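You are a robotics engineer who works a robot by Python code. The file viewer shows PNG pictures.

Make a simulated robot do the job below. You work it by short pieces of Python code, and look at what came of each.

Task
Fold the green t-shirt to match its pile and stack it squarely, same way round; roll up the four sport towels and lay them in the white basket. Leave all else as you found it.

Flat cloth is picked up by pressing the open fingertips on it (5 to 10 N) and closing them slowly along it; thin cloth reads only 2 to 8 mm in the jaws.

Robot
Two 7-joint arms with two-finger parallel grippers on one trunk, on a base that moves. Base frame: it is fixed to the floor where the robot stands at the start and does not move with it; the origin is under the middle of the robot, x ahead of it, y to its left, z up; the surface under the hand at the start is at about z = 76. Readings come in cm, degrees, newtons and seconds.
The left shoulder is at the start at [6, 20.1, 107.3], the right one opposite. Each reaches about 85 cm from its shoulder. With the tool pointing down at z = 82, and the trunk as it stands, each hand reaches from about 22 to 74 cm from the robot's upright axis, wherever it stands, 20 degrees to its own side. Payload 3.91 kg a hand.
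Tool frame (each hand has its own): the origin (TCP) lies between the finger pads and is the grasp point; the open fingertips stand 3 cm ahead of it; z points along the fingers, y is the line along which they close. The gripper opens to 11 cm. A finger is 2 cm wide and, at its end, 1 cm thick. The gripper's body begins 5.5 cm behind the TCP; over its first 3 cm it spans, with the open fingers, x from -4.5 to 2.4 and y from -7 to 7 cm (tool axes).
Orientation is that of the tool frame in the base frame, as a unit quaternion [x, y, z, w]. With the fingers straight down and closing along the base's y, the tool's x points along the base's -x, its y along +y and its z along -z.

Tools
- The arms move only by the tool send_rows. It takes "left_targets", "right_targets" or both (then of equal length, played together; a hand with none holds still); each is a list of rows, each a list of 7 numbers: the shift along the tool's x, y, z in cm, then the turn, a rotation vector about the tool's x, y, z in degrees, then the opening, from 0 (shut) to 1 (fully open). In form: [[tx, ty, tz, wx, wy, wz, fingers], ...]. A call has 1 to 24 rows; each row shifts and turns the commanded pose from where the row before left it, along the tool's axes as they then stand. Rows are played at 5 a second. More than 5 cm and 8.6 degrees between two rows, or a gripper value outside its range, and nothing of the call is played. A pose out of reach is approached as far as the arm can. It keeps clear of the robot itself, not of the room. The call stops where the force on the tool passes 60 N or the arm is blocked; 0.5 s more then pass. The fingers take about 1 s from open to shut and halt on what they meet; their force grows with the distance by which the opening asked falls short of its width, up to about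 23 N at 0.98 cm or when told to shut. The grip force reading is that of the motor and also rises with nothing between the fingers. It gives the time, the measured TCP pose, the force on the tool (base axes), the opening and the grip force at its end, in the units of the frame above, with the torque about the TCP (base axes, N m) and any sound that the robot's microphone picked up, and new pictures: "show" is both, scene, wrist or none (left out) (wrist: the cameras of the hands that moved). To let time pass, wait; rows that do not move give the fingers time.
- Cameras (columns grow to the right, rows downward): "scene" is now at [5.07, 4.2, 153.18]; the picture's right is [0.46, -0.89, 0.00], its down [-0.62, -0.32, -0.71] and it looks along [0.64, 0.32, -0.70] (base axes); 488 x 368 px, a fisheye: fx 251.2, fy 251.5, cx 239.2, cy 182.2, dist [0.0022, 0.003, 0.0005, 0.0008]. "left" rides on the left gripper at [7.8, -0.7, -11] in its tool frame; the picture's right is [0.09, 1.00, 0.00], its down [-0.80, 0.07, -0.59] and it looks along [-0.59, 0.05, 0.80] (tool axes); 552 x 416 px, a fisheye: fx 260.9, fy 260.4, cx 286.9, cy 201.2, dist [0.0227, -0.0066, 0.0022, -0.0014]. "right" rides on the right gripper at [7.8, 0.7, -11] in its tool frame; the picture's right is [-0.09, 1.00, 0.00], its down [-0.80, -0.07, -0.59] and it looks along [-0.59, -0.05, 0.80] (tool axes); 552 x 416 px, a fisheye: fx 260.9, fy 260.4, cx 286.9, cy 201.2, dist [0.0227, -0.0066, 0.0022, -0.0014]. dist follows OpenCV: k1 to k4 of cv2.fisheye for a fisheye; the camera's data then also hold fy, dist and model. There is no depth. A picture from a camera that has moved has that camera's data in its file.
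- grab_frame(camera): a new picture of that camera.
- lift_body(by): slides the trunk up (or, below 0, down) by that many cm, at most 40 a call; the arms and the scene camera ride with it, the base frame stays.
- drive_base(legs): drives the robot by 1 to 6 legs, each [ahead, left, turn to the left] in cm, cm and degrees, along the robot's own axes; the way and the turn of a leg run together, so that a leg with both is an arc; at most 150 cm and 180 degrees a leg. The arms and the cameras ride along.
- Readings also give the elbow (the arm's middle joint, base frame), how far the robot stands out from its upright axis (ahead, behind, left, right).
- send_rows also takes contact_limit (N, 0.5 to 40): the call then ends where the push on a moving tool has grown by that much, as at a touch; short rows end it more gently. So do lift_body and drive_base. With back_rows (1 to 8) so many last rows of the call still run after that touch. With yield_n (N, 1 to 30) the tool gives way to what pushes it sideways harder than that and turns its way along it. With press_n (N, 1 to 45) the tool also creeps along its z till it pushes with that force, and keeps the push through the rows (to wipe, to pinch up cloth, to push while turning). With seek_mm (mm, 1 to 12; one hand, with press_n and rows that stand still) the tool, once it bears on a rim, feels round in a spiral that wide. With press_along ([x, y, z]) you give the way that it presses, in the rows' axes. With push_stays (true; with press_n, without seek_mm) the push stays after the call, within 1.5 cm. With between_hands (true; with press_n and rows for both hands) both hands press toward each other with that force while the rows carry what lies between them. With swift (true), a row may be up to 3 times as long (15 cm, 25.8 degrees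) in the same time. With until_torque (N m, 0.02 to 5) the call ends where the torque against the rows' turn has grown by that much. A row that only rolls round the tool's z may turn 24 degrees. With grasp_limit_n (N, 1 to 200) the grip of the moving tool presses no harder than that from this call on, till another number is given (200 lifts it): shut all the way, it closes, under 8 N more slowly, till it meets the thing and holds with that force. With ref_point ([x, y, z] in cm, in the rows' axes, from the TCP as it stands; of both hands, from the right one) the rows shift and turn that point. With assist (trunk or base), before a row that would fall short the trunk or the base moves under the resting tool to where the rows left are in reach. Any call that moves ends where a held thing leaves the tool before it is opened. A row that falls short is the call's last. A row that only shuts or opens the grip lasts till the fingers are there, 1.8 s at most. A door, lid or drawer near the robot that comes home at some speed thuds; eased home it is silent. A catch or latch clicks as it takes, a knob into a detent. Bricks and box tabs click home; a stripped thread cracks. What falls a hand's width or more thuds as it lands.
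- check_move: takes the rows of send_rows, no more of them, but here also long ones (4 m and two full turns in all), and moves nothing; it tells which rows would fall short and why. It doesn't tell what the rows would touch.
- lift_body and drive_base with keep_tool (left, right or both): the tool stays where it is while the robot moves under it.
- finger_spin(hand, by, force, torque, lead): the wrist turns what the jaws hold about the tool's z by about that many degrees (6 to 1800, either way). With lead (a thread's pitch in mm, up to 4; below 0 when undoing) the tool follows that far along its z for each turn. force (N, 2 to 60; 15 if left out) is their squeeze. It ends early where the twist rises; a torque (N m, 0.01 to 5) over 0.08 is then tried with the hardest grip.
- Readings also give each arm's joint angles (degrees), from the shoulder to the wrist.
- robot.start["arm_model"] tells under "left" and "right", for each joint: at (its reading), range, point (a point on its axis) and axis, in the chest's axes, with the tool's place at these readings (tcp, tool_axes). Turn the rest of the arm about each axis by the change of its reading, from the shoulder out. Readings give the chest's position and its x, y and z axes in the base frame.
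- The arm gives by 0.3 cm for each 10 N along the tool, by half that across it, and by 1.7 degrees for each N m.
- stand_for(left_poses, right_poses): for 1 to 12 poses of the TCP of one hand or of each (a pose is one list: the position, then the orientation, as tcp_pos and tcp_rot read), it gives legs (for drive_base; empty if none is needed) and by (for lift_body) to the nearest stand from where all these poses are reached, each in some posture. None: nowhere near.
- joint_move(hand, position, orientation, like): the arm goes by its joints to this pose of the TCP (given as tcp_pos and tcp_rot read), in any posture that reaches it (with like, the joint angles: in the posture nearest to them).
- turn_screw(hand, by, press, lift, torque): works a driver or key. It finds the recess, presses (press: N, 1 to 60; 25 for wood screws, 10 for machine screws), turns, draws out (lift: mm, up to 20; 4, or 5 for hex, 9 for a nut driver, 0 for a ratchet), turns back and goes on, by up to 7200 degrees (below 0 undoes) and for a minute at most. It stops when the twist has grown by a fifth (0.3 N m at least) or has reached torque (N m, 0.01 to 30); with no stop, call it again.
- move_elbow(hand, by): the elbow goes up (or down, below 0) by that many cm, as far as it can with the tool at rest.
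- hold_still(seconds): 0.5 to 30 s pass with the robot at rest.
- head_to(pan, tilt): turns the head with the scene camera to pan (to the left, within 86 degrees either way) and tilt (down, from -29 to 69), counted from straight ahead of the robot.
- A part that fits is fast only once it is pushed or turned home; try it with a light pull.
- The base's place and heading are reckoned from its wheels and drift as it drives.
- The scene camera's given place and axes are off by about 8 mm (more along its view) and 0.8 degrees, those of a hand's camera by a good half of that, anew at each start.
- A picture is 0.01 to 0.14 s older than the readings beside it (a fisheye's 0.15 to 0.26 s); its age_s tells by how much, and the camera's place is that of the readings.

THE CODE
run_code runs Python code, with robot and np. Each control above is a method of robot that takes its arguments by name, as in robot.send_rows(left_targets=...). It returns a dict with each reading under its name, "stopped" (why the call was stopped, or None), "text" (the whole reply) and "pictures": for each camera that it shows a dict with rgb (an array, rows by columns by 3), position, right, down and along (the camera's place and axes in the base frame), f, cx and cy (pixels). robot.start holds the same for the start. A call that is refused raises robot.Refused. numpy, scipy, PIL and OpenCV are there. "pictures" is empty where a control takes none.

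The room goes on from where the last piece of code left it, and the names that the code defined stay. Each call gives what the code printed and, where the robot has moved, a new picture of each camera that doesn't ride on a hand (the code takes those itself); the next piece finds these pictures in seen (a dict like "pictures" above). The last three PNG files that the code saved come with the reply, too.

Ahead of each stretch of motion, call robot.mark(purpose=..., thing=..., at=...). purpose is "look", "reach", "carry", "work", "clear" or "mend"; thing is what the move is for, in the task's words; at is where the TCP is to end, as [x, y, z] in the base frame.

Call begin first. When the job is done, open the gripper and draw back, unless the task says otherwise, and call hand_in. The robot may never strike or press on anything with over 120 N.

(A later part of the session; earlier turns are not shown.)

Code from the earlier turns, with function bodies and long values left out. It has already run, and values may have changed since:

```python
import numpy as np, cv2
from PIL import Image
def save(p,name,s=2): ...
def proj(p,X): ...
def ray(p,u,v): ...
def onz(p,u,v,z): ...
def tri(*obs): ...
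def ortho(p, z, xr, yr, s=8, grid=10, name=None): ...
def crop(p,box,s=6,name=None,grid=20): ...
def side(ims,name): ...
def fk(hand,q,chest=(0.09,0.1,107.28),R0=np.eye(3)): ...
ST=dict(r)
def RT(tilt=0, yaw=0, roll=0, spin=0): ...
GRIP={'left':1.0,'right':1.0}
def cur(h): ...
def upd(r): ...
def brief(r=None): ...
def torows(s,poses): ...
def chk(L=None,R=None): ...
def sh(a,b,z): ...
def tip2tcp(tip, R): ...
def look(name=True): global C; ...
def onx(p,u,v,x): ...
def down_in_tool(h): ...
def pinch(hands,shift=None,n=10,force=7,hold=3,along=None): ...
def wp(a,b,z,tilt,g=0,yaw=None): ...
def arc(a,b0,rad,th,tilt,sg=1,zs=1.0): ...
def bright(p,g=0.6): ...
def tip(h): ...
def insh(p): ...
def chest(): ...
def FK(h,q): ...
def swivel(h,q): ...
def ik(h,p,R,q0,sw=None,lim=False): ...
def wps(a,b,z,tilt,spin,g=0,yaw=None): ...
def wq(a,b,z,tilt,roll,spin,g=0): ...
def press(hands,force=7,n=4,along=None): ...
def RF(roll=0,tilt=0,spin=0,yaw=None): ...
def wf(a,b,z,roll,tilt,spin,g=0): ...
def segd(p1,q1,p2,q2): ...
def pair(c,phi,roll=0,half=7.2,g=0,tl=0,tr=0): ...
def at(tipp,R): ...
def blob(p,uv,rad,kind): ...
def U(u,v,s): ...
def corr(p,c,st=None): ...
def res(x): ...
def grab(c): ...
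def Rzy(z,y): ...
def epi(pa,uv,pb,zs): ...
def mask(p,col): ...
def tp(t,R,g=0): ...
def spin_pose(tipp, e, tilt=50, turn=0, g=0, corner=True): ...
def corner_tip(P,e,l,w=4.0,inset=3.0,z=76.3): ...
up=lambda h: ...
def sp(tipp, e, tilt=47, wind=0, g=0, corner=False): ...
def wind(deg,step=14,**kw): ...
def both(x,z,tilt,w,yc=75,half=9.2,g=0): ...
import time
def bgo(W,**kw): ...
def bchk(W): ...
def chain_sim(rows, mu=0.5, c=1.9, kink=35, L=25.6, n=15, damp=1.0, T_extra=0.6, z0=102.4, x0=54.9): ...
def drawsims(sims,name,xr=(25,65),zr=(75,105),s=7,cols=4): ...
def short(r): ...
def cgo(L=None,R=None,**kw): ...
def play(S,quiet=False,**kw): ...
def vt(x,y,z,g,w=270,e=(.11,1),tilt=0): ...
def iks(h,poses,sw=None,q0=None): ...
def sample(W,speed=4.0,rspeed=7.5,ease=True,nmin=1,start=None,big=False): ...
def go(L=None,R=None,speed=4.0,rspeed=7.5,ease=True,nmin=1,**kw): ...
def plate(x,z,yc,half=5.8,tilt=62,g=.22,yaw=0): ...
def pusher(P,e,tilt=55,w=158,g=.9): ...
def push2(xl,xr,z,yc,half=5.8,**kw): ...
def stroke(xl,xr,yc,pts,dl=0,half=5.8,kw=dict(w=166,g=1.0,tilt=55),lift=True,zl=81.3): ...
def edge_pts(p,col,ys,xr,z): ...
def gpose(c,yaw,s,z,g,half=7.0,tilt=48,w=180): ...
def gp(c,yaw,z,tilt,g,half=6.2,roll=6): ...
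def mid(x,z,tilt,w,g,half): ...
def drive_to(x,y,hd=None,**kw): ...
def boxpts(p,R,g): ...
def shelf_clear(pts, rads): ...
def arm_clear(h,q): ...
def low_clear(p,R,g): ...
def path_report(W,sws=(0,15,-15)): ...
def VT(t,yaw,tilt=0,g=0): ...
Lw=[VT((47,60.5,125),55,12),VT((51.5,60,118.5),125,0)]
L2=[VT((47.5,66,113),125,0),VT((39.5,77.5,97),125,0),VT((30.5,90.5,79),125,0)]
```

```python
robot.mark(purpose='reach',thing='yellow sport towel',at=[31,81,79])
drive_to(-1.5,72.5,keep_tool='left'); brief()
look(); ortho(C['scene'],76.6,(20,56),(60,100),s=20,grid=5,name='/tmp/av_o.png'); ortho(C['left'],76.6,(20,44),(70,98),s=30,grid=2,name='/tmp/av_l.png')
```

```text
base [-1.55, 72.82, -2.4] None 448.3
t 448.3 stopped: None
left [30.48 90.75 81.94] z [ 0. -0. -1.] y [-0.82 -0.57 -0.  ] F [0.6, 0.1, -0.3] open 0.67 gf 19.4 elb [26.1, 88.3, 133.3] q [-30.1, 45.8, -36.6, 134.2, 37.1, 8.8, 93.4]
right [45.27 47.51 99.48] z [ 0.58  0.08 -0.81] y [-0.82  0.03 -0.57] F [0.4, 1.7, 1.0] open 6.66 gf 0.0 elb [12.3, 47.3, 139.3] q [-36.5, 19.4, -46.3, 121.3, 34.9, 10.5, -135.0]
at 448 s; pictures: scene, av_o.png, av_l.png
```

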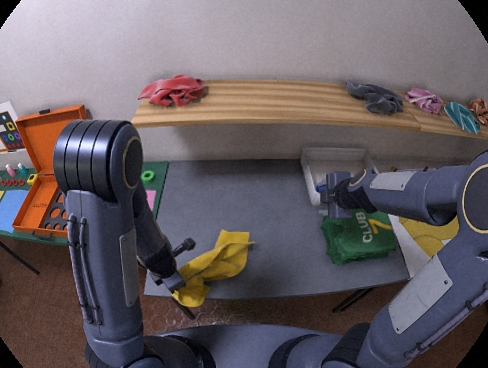

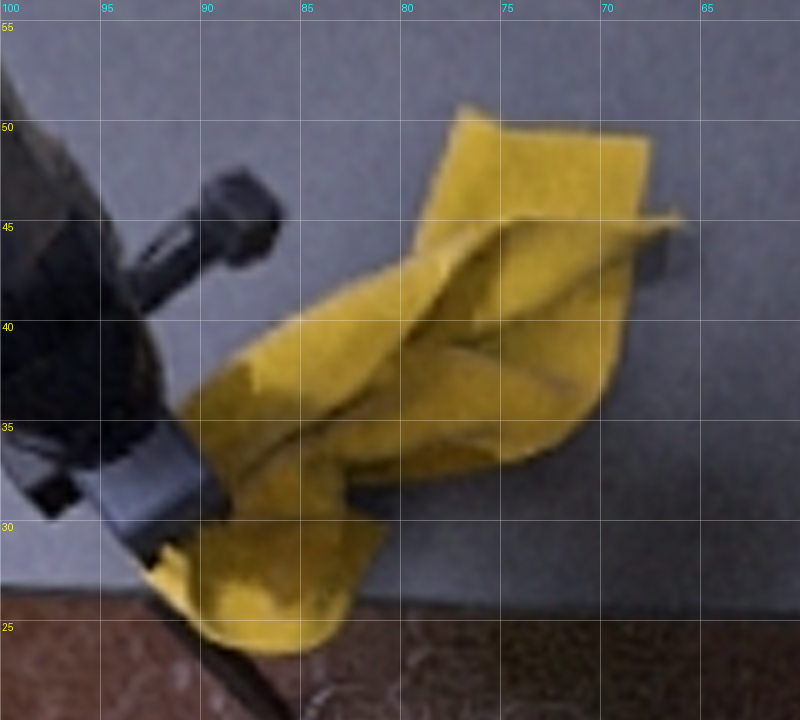

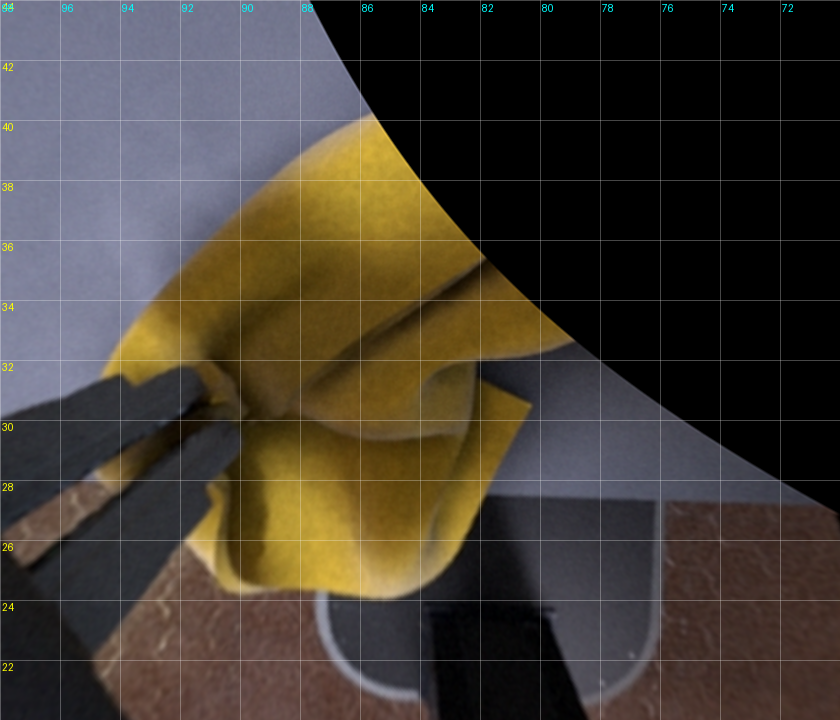

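```python
def VS(t,spin,g,tilt=0,roll=0,yaw=0):
    R=RT(tilt,yaw,roll,spin); return (at(t,R),R,g)
r=upd(robot.send_rows(left_targets=[[0,0,0,0,0,0,.3]])); GRIP['left']=.3
Lw=[VS((30.5,90.7,84),120,.4),VS((36,82,87),20,.45),VS((42.5,70,86.5),-80,.45)]
robot.mark(purpose='reach',thing='yellow sport towel',at=[43,68,81.5])
cgo(L=Lw,speed=3.5,rspeed=14)
look(); save(C['left'],'/tmp/aw_l.png',2); crop(C['scene'],(160,200,290,320),7,'/tmp/aw_s.png',grid=10)
```

```text
t 453.7 stopped: None
left [42.38 69.94 89.47] z [ 0.  0. -1.] y [0.98 0.18 0.  ] F [0.4, 0.1, -0.5] open 4.96 gf 0.1 elb [27.9, 87.5, 131.6] q [-28.2, 50.0, 0.6, 96.5, -25.8, 46.3, -28.6]
right [45.26 47.47 99.47] z [ 0.57  0.09 -0.81] y [-0.82  0.03 -0.57] F [0.3, 1.6, 1.0] open 6.66 gf 0.1 elb [12.3, 47.3, 139.3] q [-36.5, 19.4, -46.3, 121.4, 34.9, 10.4, -135.0]
["left joints allow a turn about the tool's z of: [170.0, -270.0]"]
at 454 s; pictures: scene, aw_l.png, aw_s.png
```

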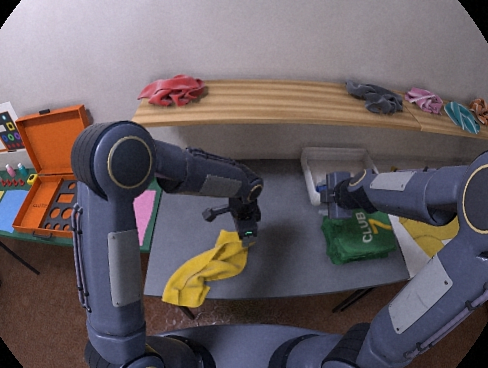

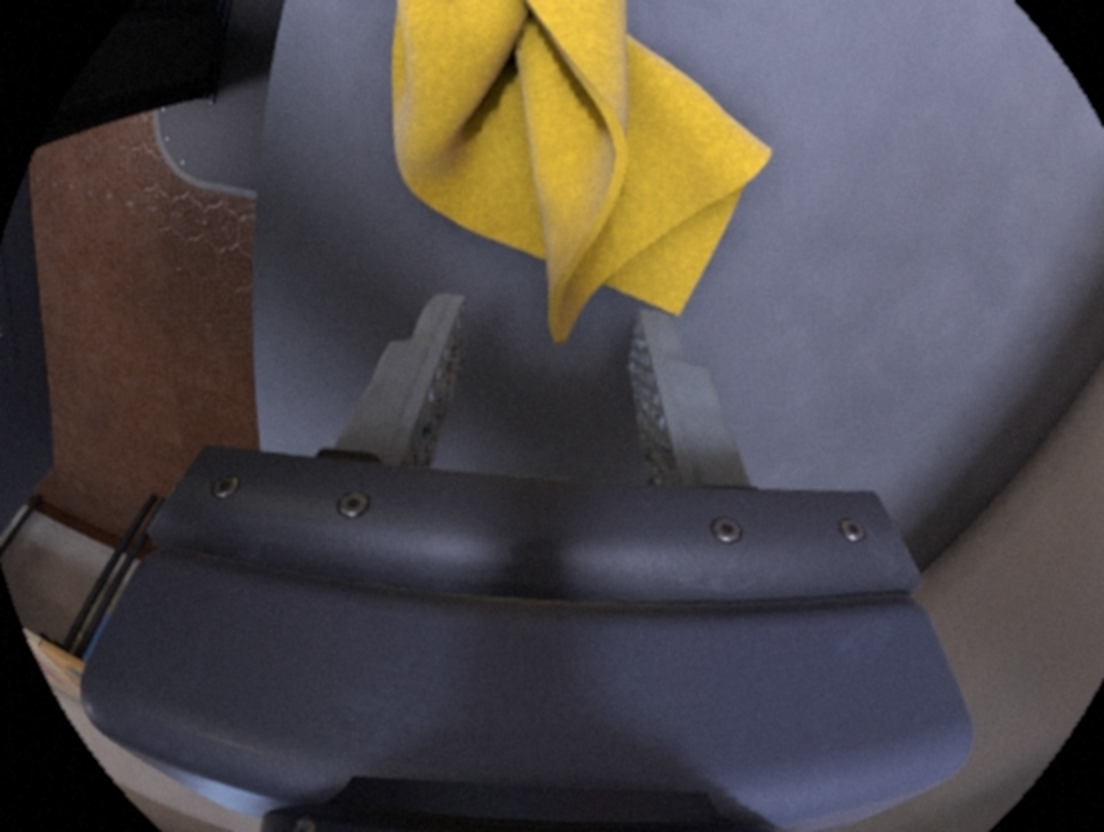

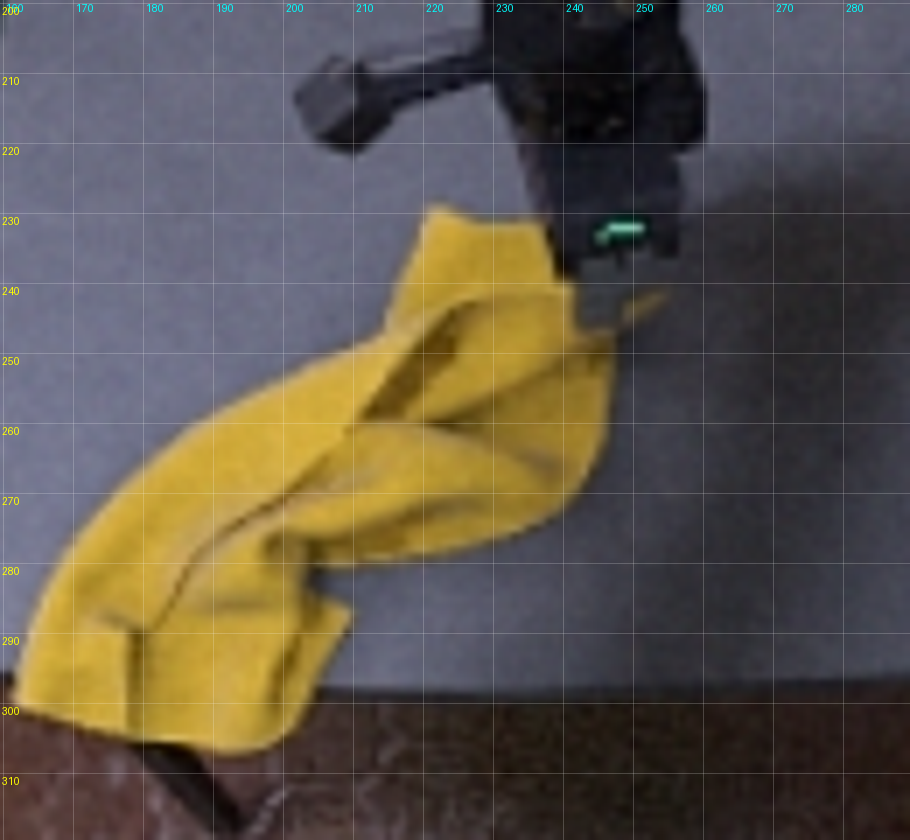

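```python
Lc,e_=tri((C['left'],280,170),(C['scene'],254.3,241.3)); print(Lc,e_)
Bc=onz(C['left'],679/2,313/2,76.35); Fc=onz(C['left'],770/2,152/2,77.3); print('B',Bc,'fold',Fc)
print('len',np.linalg.norm(Bc-Fc)+np.linalg.norm(Fc-Lc))
```

```text
[43.39 66.19 79.87] [0.03913193475592045, 0.039131934755908204]
B [49.41 67.57 76.35] fold [50.19 77.02 77.3 ]
len 22.561006625844968
at 454 s; pictures: none, as the robot has not moved
```

```python
cgo(L=[VS((43.0,68.5,81),-80,.42),VS((43.0,68.4,78.3),-80,.42)],speed=2.4,quiet=True)
r=upd(robot.send_rows(left_targets=[[0,0,0,0,0,0,0]])); GRIP['left']=0; brief(r)
assert r['left_opening']>0.1
robot.mark(purpose='work',thing='yellow sport towel',at=[50,93,80.5])
eL=(-.04,-1)
cgo(L=[VS((43.5,70.5,83),-82,0,roll=-5),sp((46,79,88),eL,22,0,0),sp((49,88.5,84),eL,38,0,0),sp((50,92,78.5),eL,45,0,0)],speed=2.8)
look(); save(C['left'],'/tmp/ax_l.png',2); ortho(C['scene'],76.6,(20,60),(56,104),s=18,grid=5,name='/tmp/ax_o.png')
```

```text
t 456.3 stopped: None
left [43.03 68.39 81.29] z [-0. -0. -1.] y [ 0.98  0.18 -0.  ] F [0.4, 0.3, -0.2] open 0.32 gf 22.8 elb [31.5, 83.8, 126.6] q [-27.4, 62.2, -1.4, 92.7, -27.7, 37.7, -26.6]
right [45.27 47.46 99.47] z [ 0.57  0.09 -0.81] y [-0.82  0.03 -0.57] F [0.2, 1.6, 1.0] open 6.66 gf 0.0 elb [12.3, 47.3, 139.3] q [-36.5, 19.4, -46.3, 121.4, 34.9, 10.5, -135.0]
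["left joints allow a turn about the tool's z of: [170.0, -260.0]"]
t 460.2 stopped: None
left [50.27 94.07 80.6 ] z [-0.03 -0.71 -0.7 ] y [ 1.   -0.04 -0.  ] F [-2.5, 1.3, 0.1] open 0.32 gf 23.2 elb [27.5, 117.0, 114.3] q [45.4, 62.6, 33.5, 80.8, -8.4, 52.9, -109.5]
right [45.28 47.58 99.5 ] z [ 0.58  0.08 -0.81] y [-0.82  0.03 -0.57] F [0.4, 1.6, 0.8] open 6.66 gf 0.0 elb [12.3, 47.3, 139.3] q [-36.5, 19.4, -46.3, 121.4, 34.9, 10.5, -135.0]
["left joints allow a turn about the tool's z of: [90.0, -320.0]"]
at 460 s; pictures: scene, ax_l.png, ax_o.png
```

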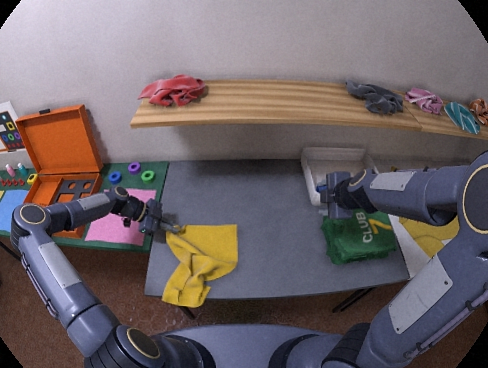

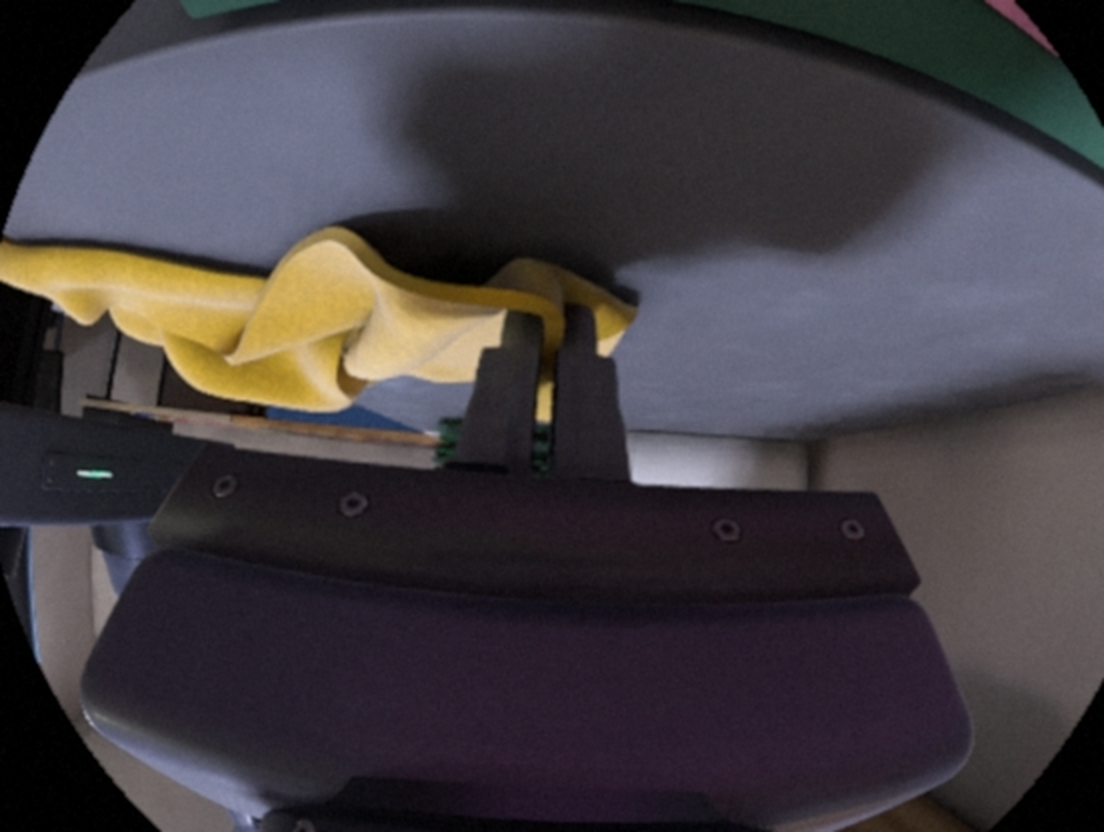

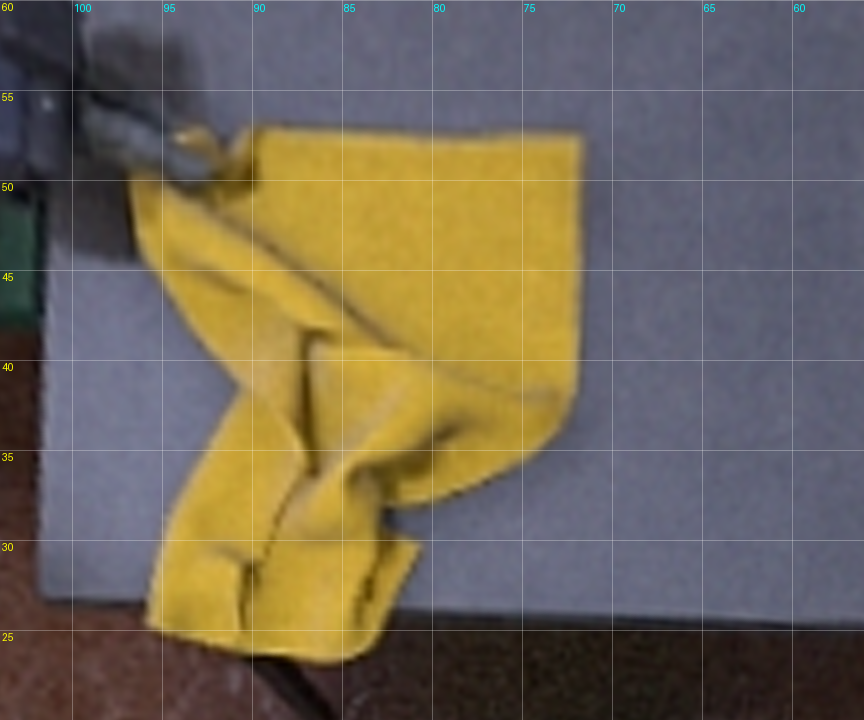

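```python
eR=(.02,1); eL=(-.02,-1)
r=upd(robot.send_rows(left_targets=[[0,0,0,0,0,0,.25]])); GRIP['left']=.25
Lw=[sp((51.5,95,78.3),eL,46,0,.27),sp((52.5,98,79),eL,47,0,.27),sp((51.5,98.5,80.5),eL,47,0,.27)]
Rw=[VS((48.5,57,92),90,.45,tilt=20,roll=18),sp((50.5,66,84),eR,42,0,.3),sp((50.8,69.5,80.5),eR,47,0,.27)]
robot.mark(purpose='reach',thing='yellow sport towel',at=[51,84,79])
cgo(Lw,Rw,speed=4)
look(); side([Image.fromarray(C[c]['rgb']).resize((736,555)) for c in ('left','right')],'/tmp/ay_lr.png'); ortho(C['scene'],76.5,(36,62),(62,104),s=22,grid=5,name='/tmp/ay_o.png')
```

```text
t 464.0 stopped: None
left [ 51.53 100.71  82.58] z [-0.01 -0.73 -0.68] y [ 1.   -0.02  0.01] F [-2.1, 1.7, 0.0] open 3.01 gf 0.0 elb [25.9, 118.5, 114.2] q [49.7, 62.1, 34.8, 71.7, -7.0, 64.1, -113.7]
right [50.66 67.38 82.54] z [ 0.01  0.73 -0.68] y [-1.    0.02  0.  ] F [0.1, 0.4, -0.1] open 3.01 gf 0.0 elb [33.3, 50.0, 122.8] q [-8.5, 63.5, -15.8, 85.4, 58.4, 50.6, -136.2]
["left joints allow a turn about the tool's z of: [80.0, -320.0]", "right joints allow a turn about the tool's z of: [310.0, -110.0]"]
at 464 s; pictures: scene, ay_lr.png, ay_o.png
```

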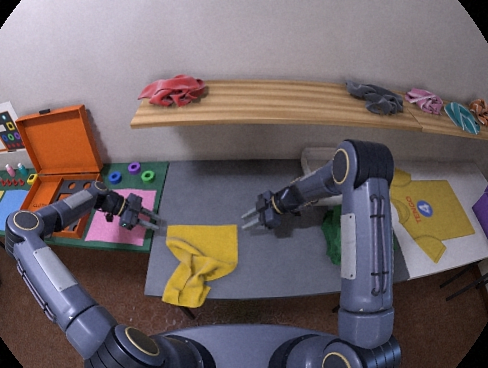

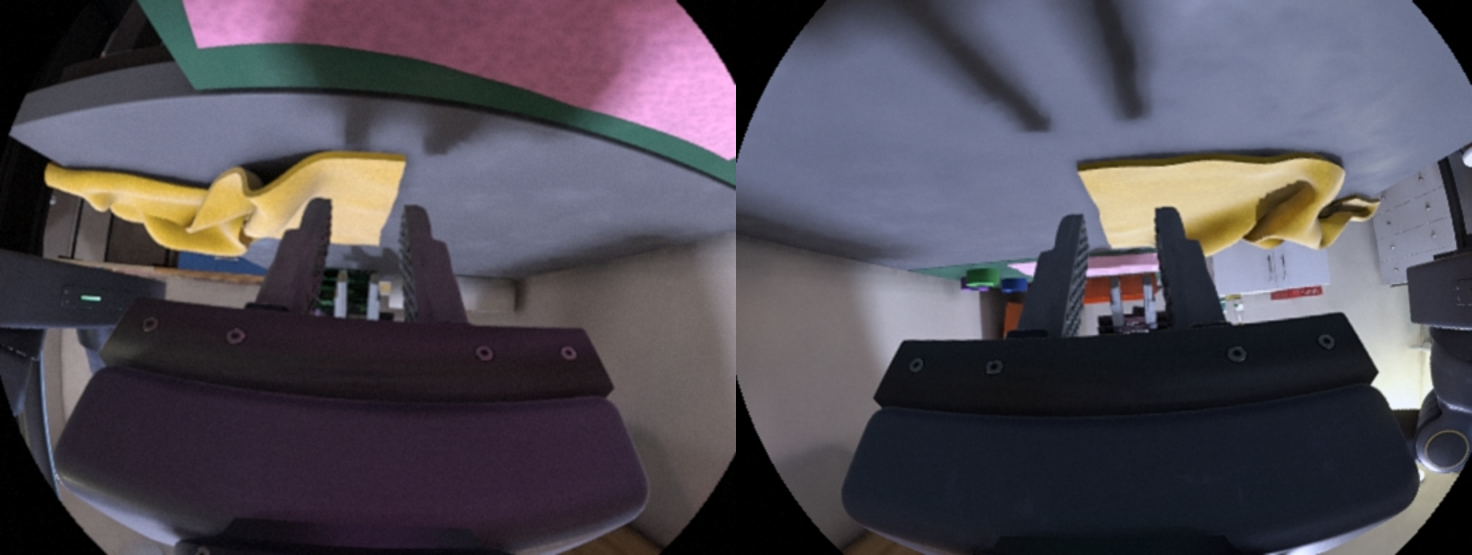

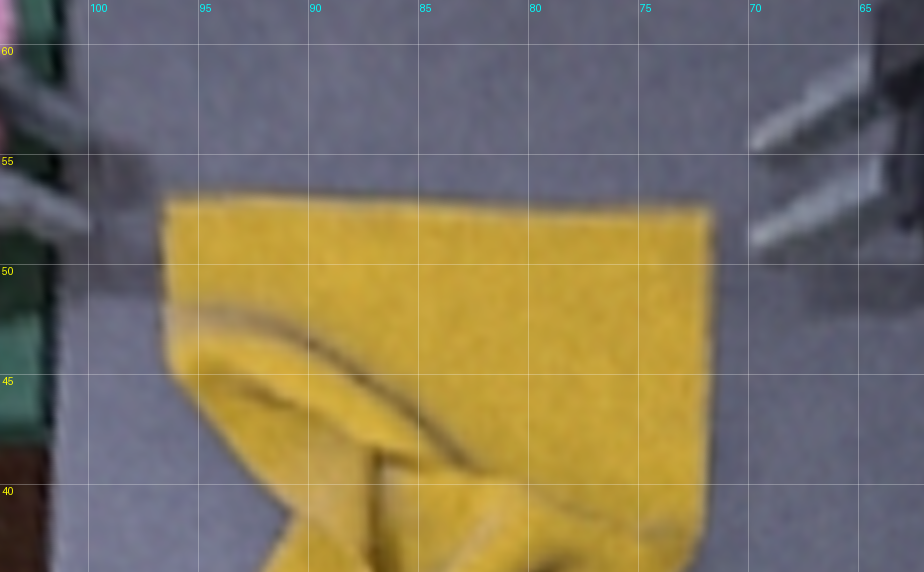

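```python
PL=onz(C['left'],405*.75,157*.75,76.35); PR=onz(C['right'],(1078-736)*.75,166*.75,76.35); print(PL,PR,np.linalg.norm(PL-PR))
def corner_poses(PL,PR,inset=1.7,w=3.0,z=76.3,tilt=47,lL=None,lR=None):
    u=(PL-PR)[:2]; u/=np.linalg.norm(u); l=np.array([-u[1],u[0]])
    if l[0]>0: l=-l
    return (sp(corner_tip(PL[:2],-u,l if lL is None else lL,w,inset,z),-u,tilt,0,w/11,True),sp(corner_tip(PR[:2],u,l if lR is None else lR,w,inset,z),u,tilt,0,w/11,True))
W=[corner_poses(PL,PR,inset=.8,z=78.3),corner_poses(PL,PR,z=76.6)]
bgo(W,speed=1.6,quiet=True)
r=press(['left','right'],force=6,n=3); brief(r); print(tip('left'),tip('right'))
look(); side([Image.fromarray(C[c]['rgb']).crop((130,60,430,240)).resize((750,450),Image.BICUBIC) for c in ('left','right')],'/tmp/az_lr.png')
```

```text
[53.   97.16 76.35] [52.77 70.69 76.35] 26.468226518299012
t 466.4 stopped: None
left [50.88 97.   79.05] z [-0.01 -0.73 -0.68] y [ 1.   -0.01  0.  ] F [-2.1, 0.8, 5.4] open 3.01 gf 0.1 elb [26.9, 118.0, 112.3] q [48.5, 65.7, 33.8, 75.6, -7.6, 56.2, -113.1]
right [50.68 70.77 79.01] z [ 0.01  0.73 -0.68] y [-1.    0.01 -0.  ] F [0.9, 1.2, 4.1] open 3.01 gf 0.1 elb [34.8, 51.4, 119.8] q [-8.8, 69.7, -12.7, 82.2, 60.2, 46.5, -137.3]
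["left joints allow a turn about the tool's z of: [90.0, -320.0]", "right joints allow a turn about the tool's z of: [310.0, -110.0]"]
[50.87 95.41 76.35] [50.7  72.36 76.31]
at 466 s; pictures: scene, az_lr.png
```

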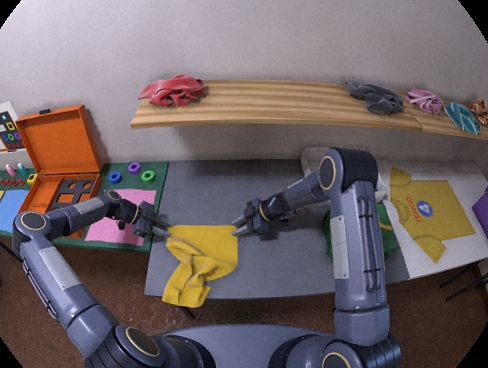

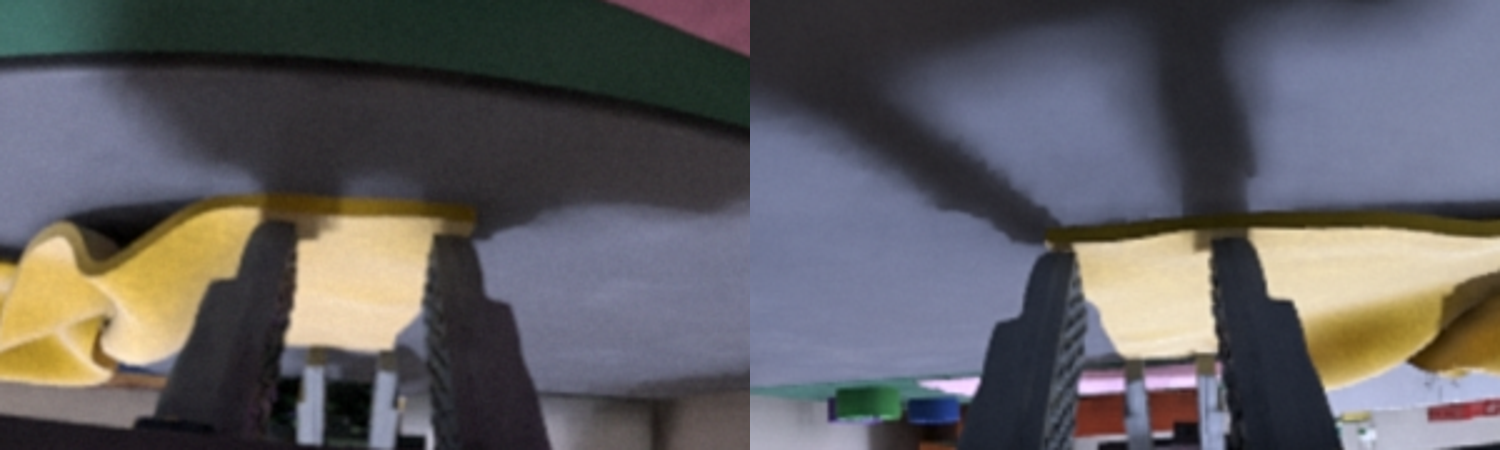

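```python
pr,Rr,gr=cur('right')
cgo(R=[(pr+[0,0.1,.6],Rr,gr),(pr+[0,0.75,.5],Rr,gr),(pr+[0,0.75,.05],Rr,gr)],speed=.7,ease=False,quiet=True)
r=press(['left','right'],force=6,n=2); print(tip('left'),tip('right'))
pinch(['left','right'],n=7,force=7,hold=4)
look(); side([Image.fromarray(C[c]['rgb']).crop((130,60,430,240)).resize((750,450),Image.BICUBIC) for c in ('left','right')],'/tmp/ba_lr.png')
```

```text
[50.87 95.4  76.33] [50.67 73.11 76.26]
t 472.2 stopped: None
left [50.84 96.96 79.06] z [-0.01 -0.73 -0.68] y [ 1.   -0.01 -0.01] F [-2.5, 0.7, 7.3] open 0.77 gf 22.1 elb [27.0, 118.0, 112.3] q [48.4, 65.7, 33.7, 75.5, -7.5, 56.4, -112.7]
right [50.7  71.58 78.95] z [ 0.    0.74 -0.68] y [-1.    0.01  0.  ] F [-0.2, 0.5, 7.1] open 0.83 gf 18.5 elb [34.9, 51.7, 119.6] q [-9.2, 70.3, -12.1, 81.5, 59.8, 46.3, -136.4]
["left joints allow a turn about the tool's z of: [80.0, -320.0]", "right joints allow a turn about the tool's z of: [310.0, -110.0]"]
at 472 s; pictures: scene, ba_lr.png
```

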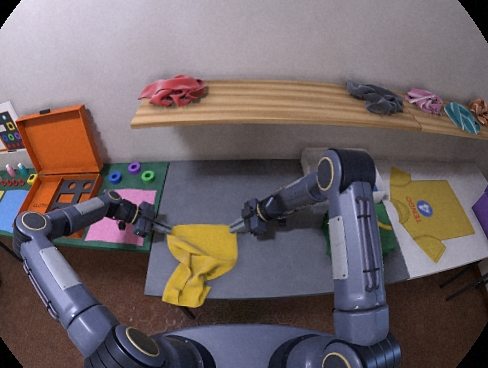

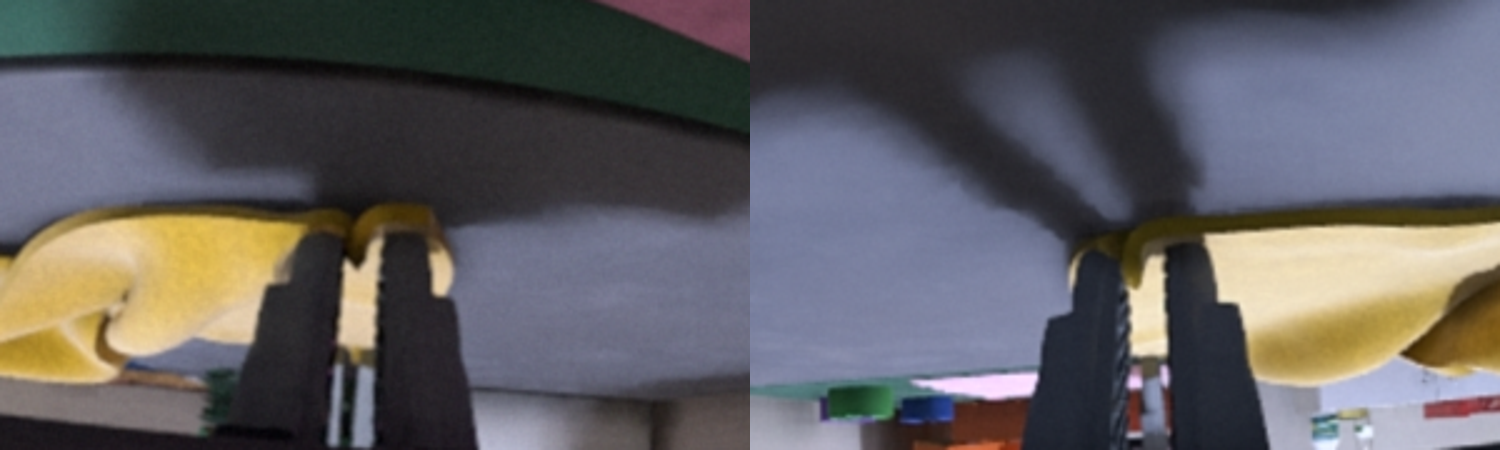

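```python
HALF=11.15; Qt=np.array([.46,0,2.6])
def b2(x,z,tilt,w,yc=73,half=None,g=0,yaw=-2.4):
    half=HALF if half is None else half
    a=np.radians(yaw); u=np.array([-np.sin(a),np.cos(a),0]); c=np.array([x,yc,z]); out=[]
    for s in (1,-1):
        R=sp((0,0,0),-s*u[:2],tilt,w)[1]
        out.append((c+s*half*u-R.apply(Qt),R,g))
    return tuple(out)
W=[b2(50,81,50,0,84,yaw=-.5),b2(46,93,65,0,81,yaw=-1.5),b2(44,106,80,0,76),b2(44,113,88,0,73)]
robot.mark(purpose='work',thing='yellow sport towel',at=[44,73,113])
bgo(W,speed=3.2)
time.sleep(1.5)
look(); side([Image.fromarray(C[c]['rgb']).resize((736,555)) for c in ('left','right')],'/tmp/bb_lr.png'); crop(C['scene'],(150,120,330,290),5,'/tmp/bb_s.png')
```

```text
t 475.8 stopped: None
left [ 44.45  86.65 113.27] z [-0.04 -1.   -0.04] y [ 1.   -0.04  0.01] F [-4.2, 1.8, -0.4] open 0.74 gf 21.4 elb [17.9, 120.0, 122.3] q [61.8, 45.1, 66.3, 97.4, 29.8, 67.2, -106.0]
right [ 43.24  59.48 113.33] z [ 0.04  1.   -0.04] y [-1.    0.04 -0.  ] F [-0.8, 0.8, -1.4] open 0.8 gf 18.2 elb [18.3, 39.0, 134.4] q [9.4, 27.6, -3.6, 100.7, 66.2, 86.6, -130.5]
["left joints allow a turn about the tool's z of: [140.0, -300.0]", "right joints allow a turn about the tool's z of: [300.0, -40.0]"]
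at 480 s; pictures: scene, bb_lr.png, bb_s.png
```

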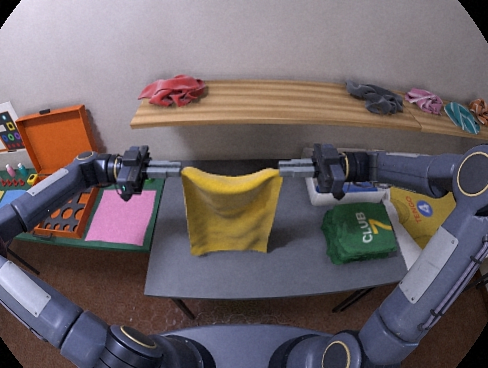

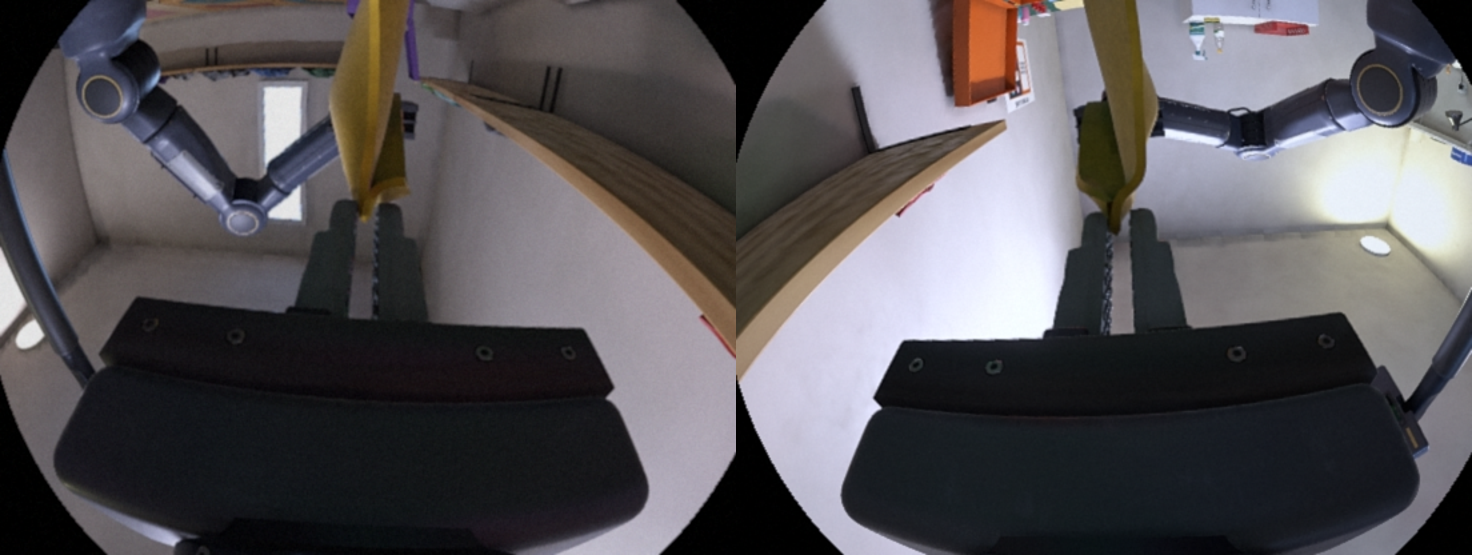

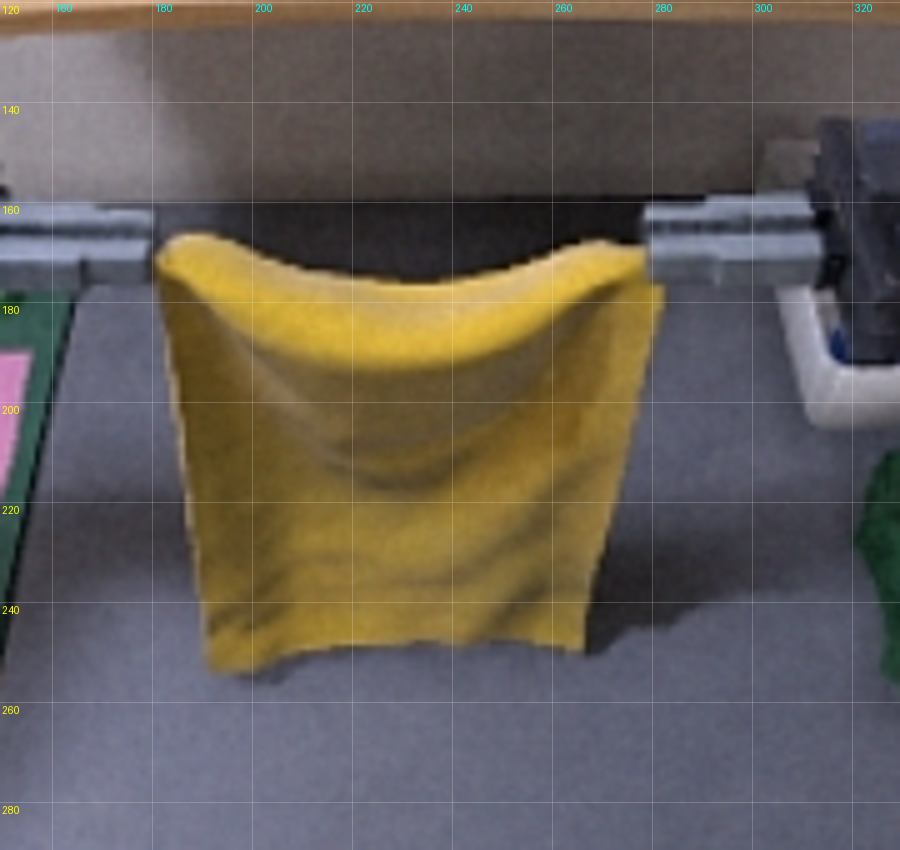

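```python
HALF=12.0
bgo([b2(44,113.5,92,0,73)],speed=.5,quiet=True); print(ST['left_wrist_force'],ST['right_wrist_force'],ST['left_opening'],ST['right_opening'])
a=look()
wind(170,step=12)
look(); side([Image.fromarray(C[c]['rgb']).crop((130,0,430,260)).resize((600,520),Image.BICUBIC) for c in ('left','right')],'/tmp/bc_lr.png'); side([crop(q['scene'],(160,130,310,270),5) for q in (a,C)],'/tmp/bc_s.png')
```

```text
[-4.4, -0.2, 0.0] [-0.9, 3.1, -1.6] 0.77 0.83
t 484.2 stopped: stopped in row 9 (right hand): the held thing left the tool; the commanded pose is now the measured one
left [ 44.64  87.68 113.81] z [-0.04 -1.    0.03] y [-0.01 -0.03 -1.  ] F [-4.1, 1.9, -0.3] open 0.38 gf 12.5 elb [18.6, 116.4, 127.2] q [53.0, 36.6, 47.2, 96.5, 45.6, 77.6, -27.0]
right [ 43.45  58.42 113.94] z [0.04 1.   0.03] y [ 0.01 -0.03  1.  ] F [-0.8, 0.9, -1.2] open 0.03 gf 0.0 elb [19.3, 39.8, 134.3] q [6.4, 29.2, -9.8, 99.5, 69.9, 93.0, -41.2]
["left joints allow a turn about the tool's z of: [230.0, -210.0]", "right joints allow a turn about the tool's z of: [210.0, -130.0]", 'stopped in row 9 (right hand): the held thing left the tool; the commanded pose is now the measured one']
at 486 s; pictures: scene, bc_lr.png, bc_s.png
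```

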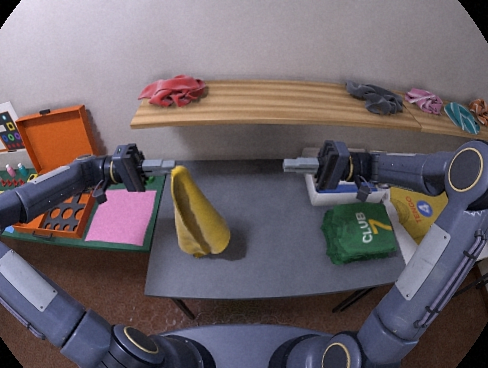

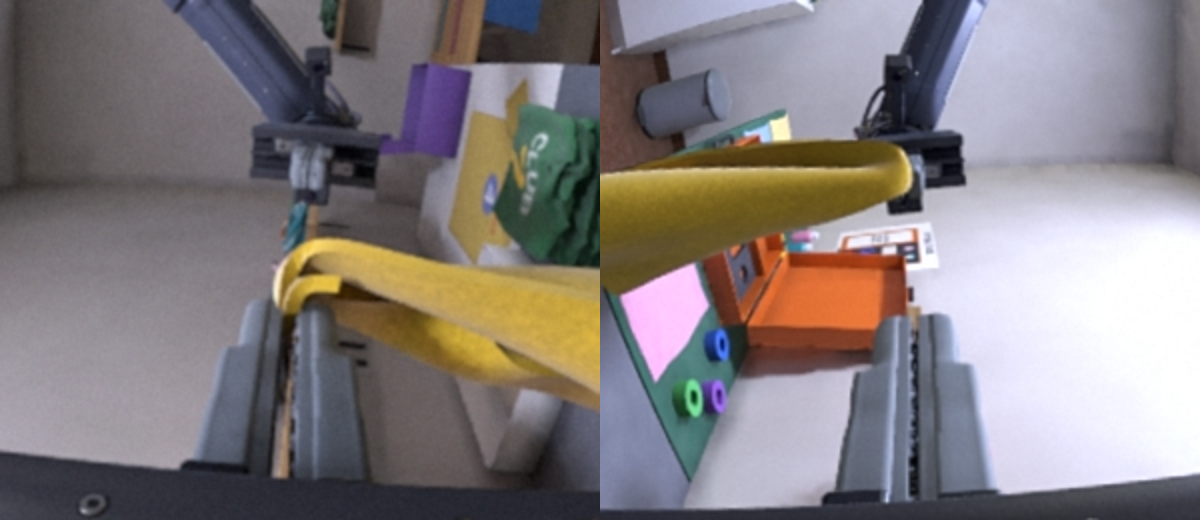

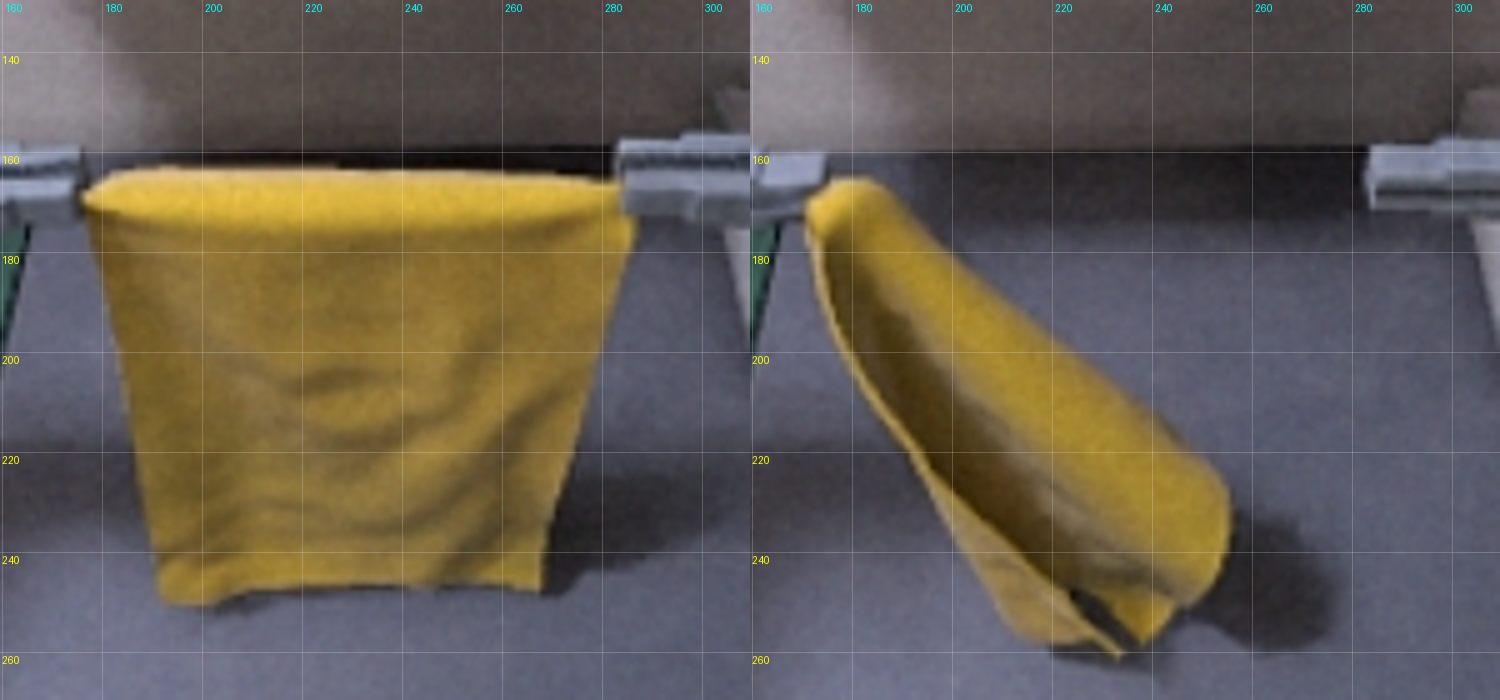

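```python
GRIP['right']=0
time.sleep(1); look()
crop(C['scene'],(160,150,270,275),8,'/tmp/bd_s.png',grid=10)
side([Image.fromarray(C[c]['rgb']).resize((736,555)) for c in ('left','right')],'/tmp/bd_lr.png'); brief()
```

```text
t 484.2 stopped: stopped in row 9 (right hand): the held thing left the tool; the commanded pose is now the measured one
left [ 44.64  87.68 113.81] z [-0.04 -1.    0.03] y [-0.01 -0.03 -1.  ] F [-4.1, 1.9, -0.3] open 0.38 gf 12.5 elb [18.6, 116.4, 127.2] q [53.0, 36.6, 47.2, 96.5, 45.6, 77.6, -27.0]
right [ 43.45  58.42 113.94] z [0.04 1.   0.03] y [ 0.01 -0.03  1.  ] F [-0.8, 0.9, -1.2] open 0.03 gf 0.0 elb [19.3, 39.8, 134.3] q [6.4, 29.2, -9.8, 99.5, 69.9, 93.0, -41.2]
["left joints allow a turn about the tool's z of: [230.0, -210.0]", "right joints allow a turn about the tool's z of: [210.0, -130.0]", 'stopped in row 9 (right hand): the held thing left the tool; the commanded pose is now the measured one']
at 492 s; pictures: bd_s.png, bd_lr.png
```

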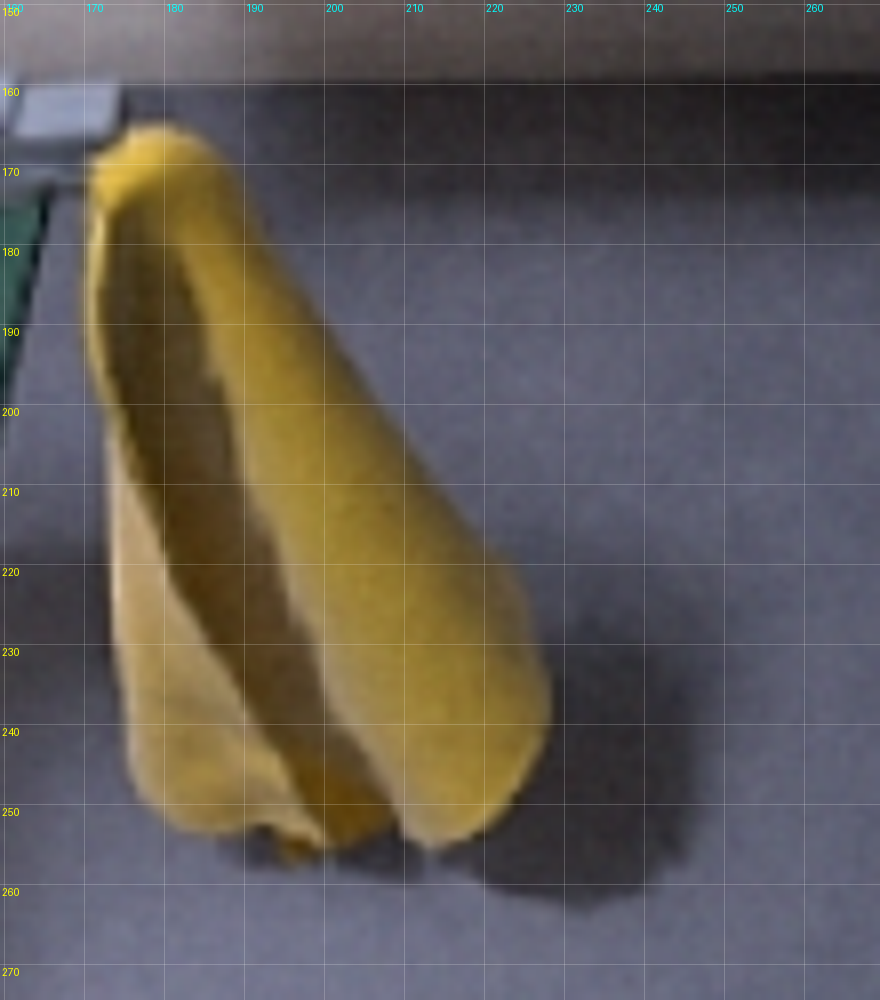

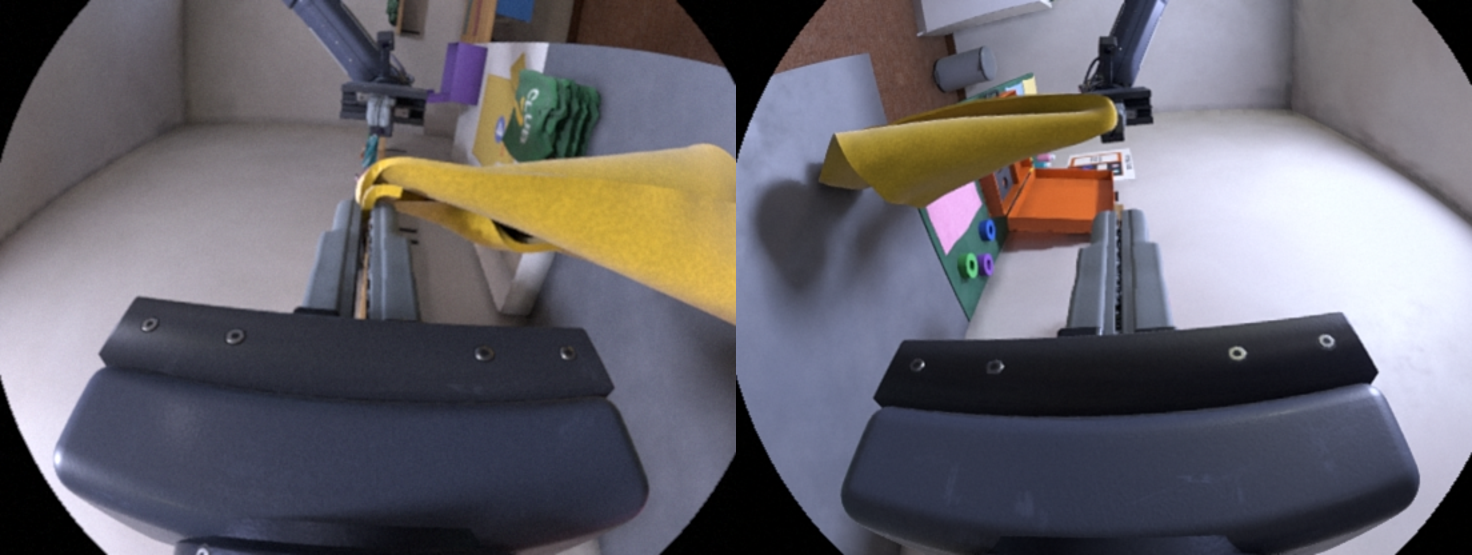

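```python
look()
def gam(p,g=.65):
    q=dict(p); q['rgb']=np.clip(255*(p['rgb']/255.)**g,0,255).astype(np.uint8); return q
crop(gam(C['right']),(50,55,300,175),6,'/tmp/be_r.png',grid=20)
crop(gam(C['left']),(250,90,552,250),5,'/tmp/be_l.png',grid=20)
```

```text
at 493 s; pictures: be_r.png, be_l.png
```

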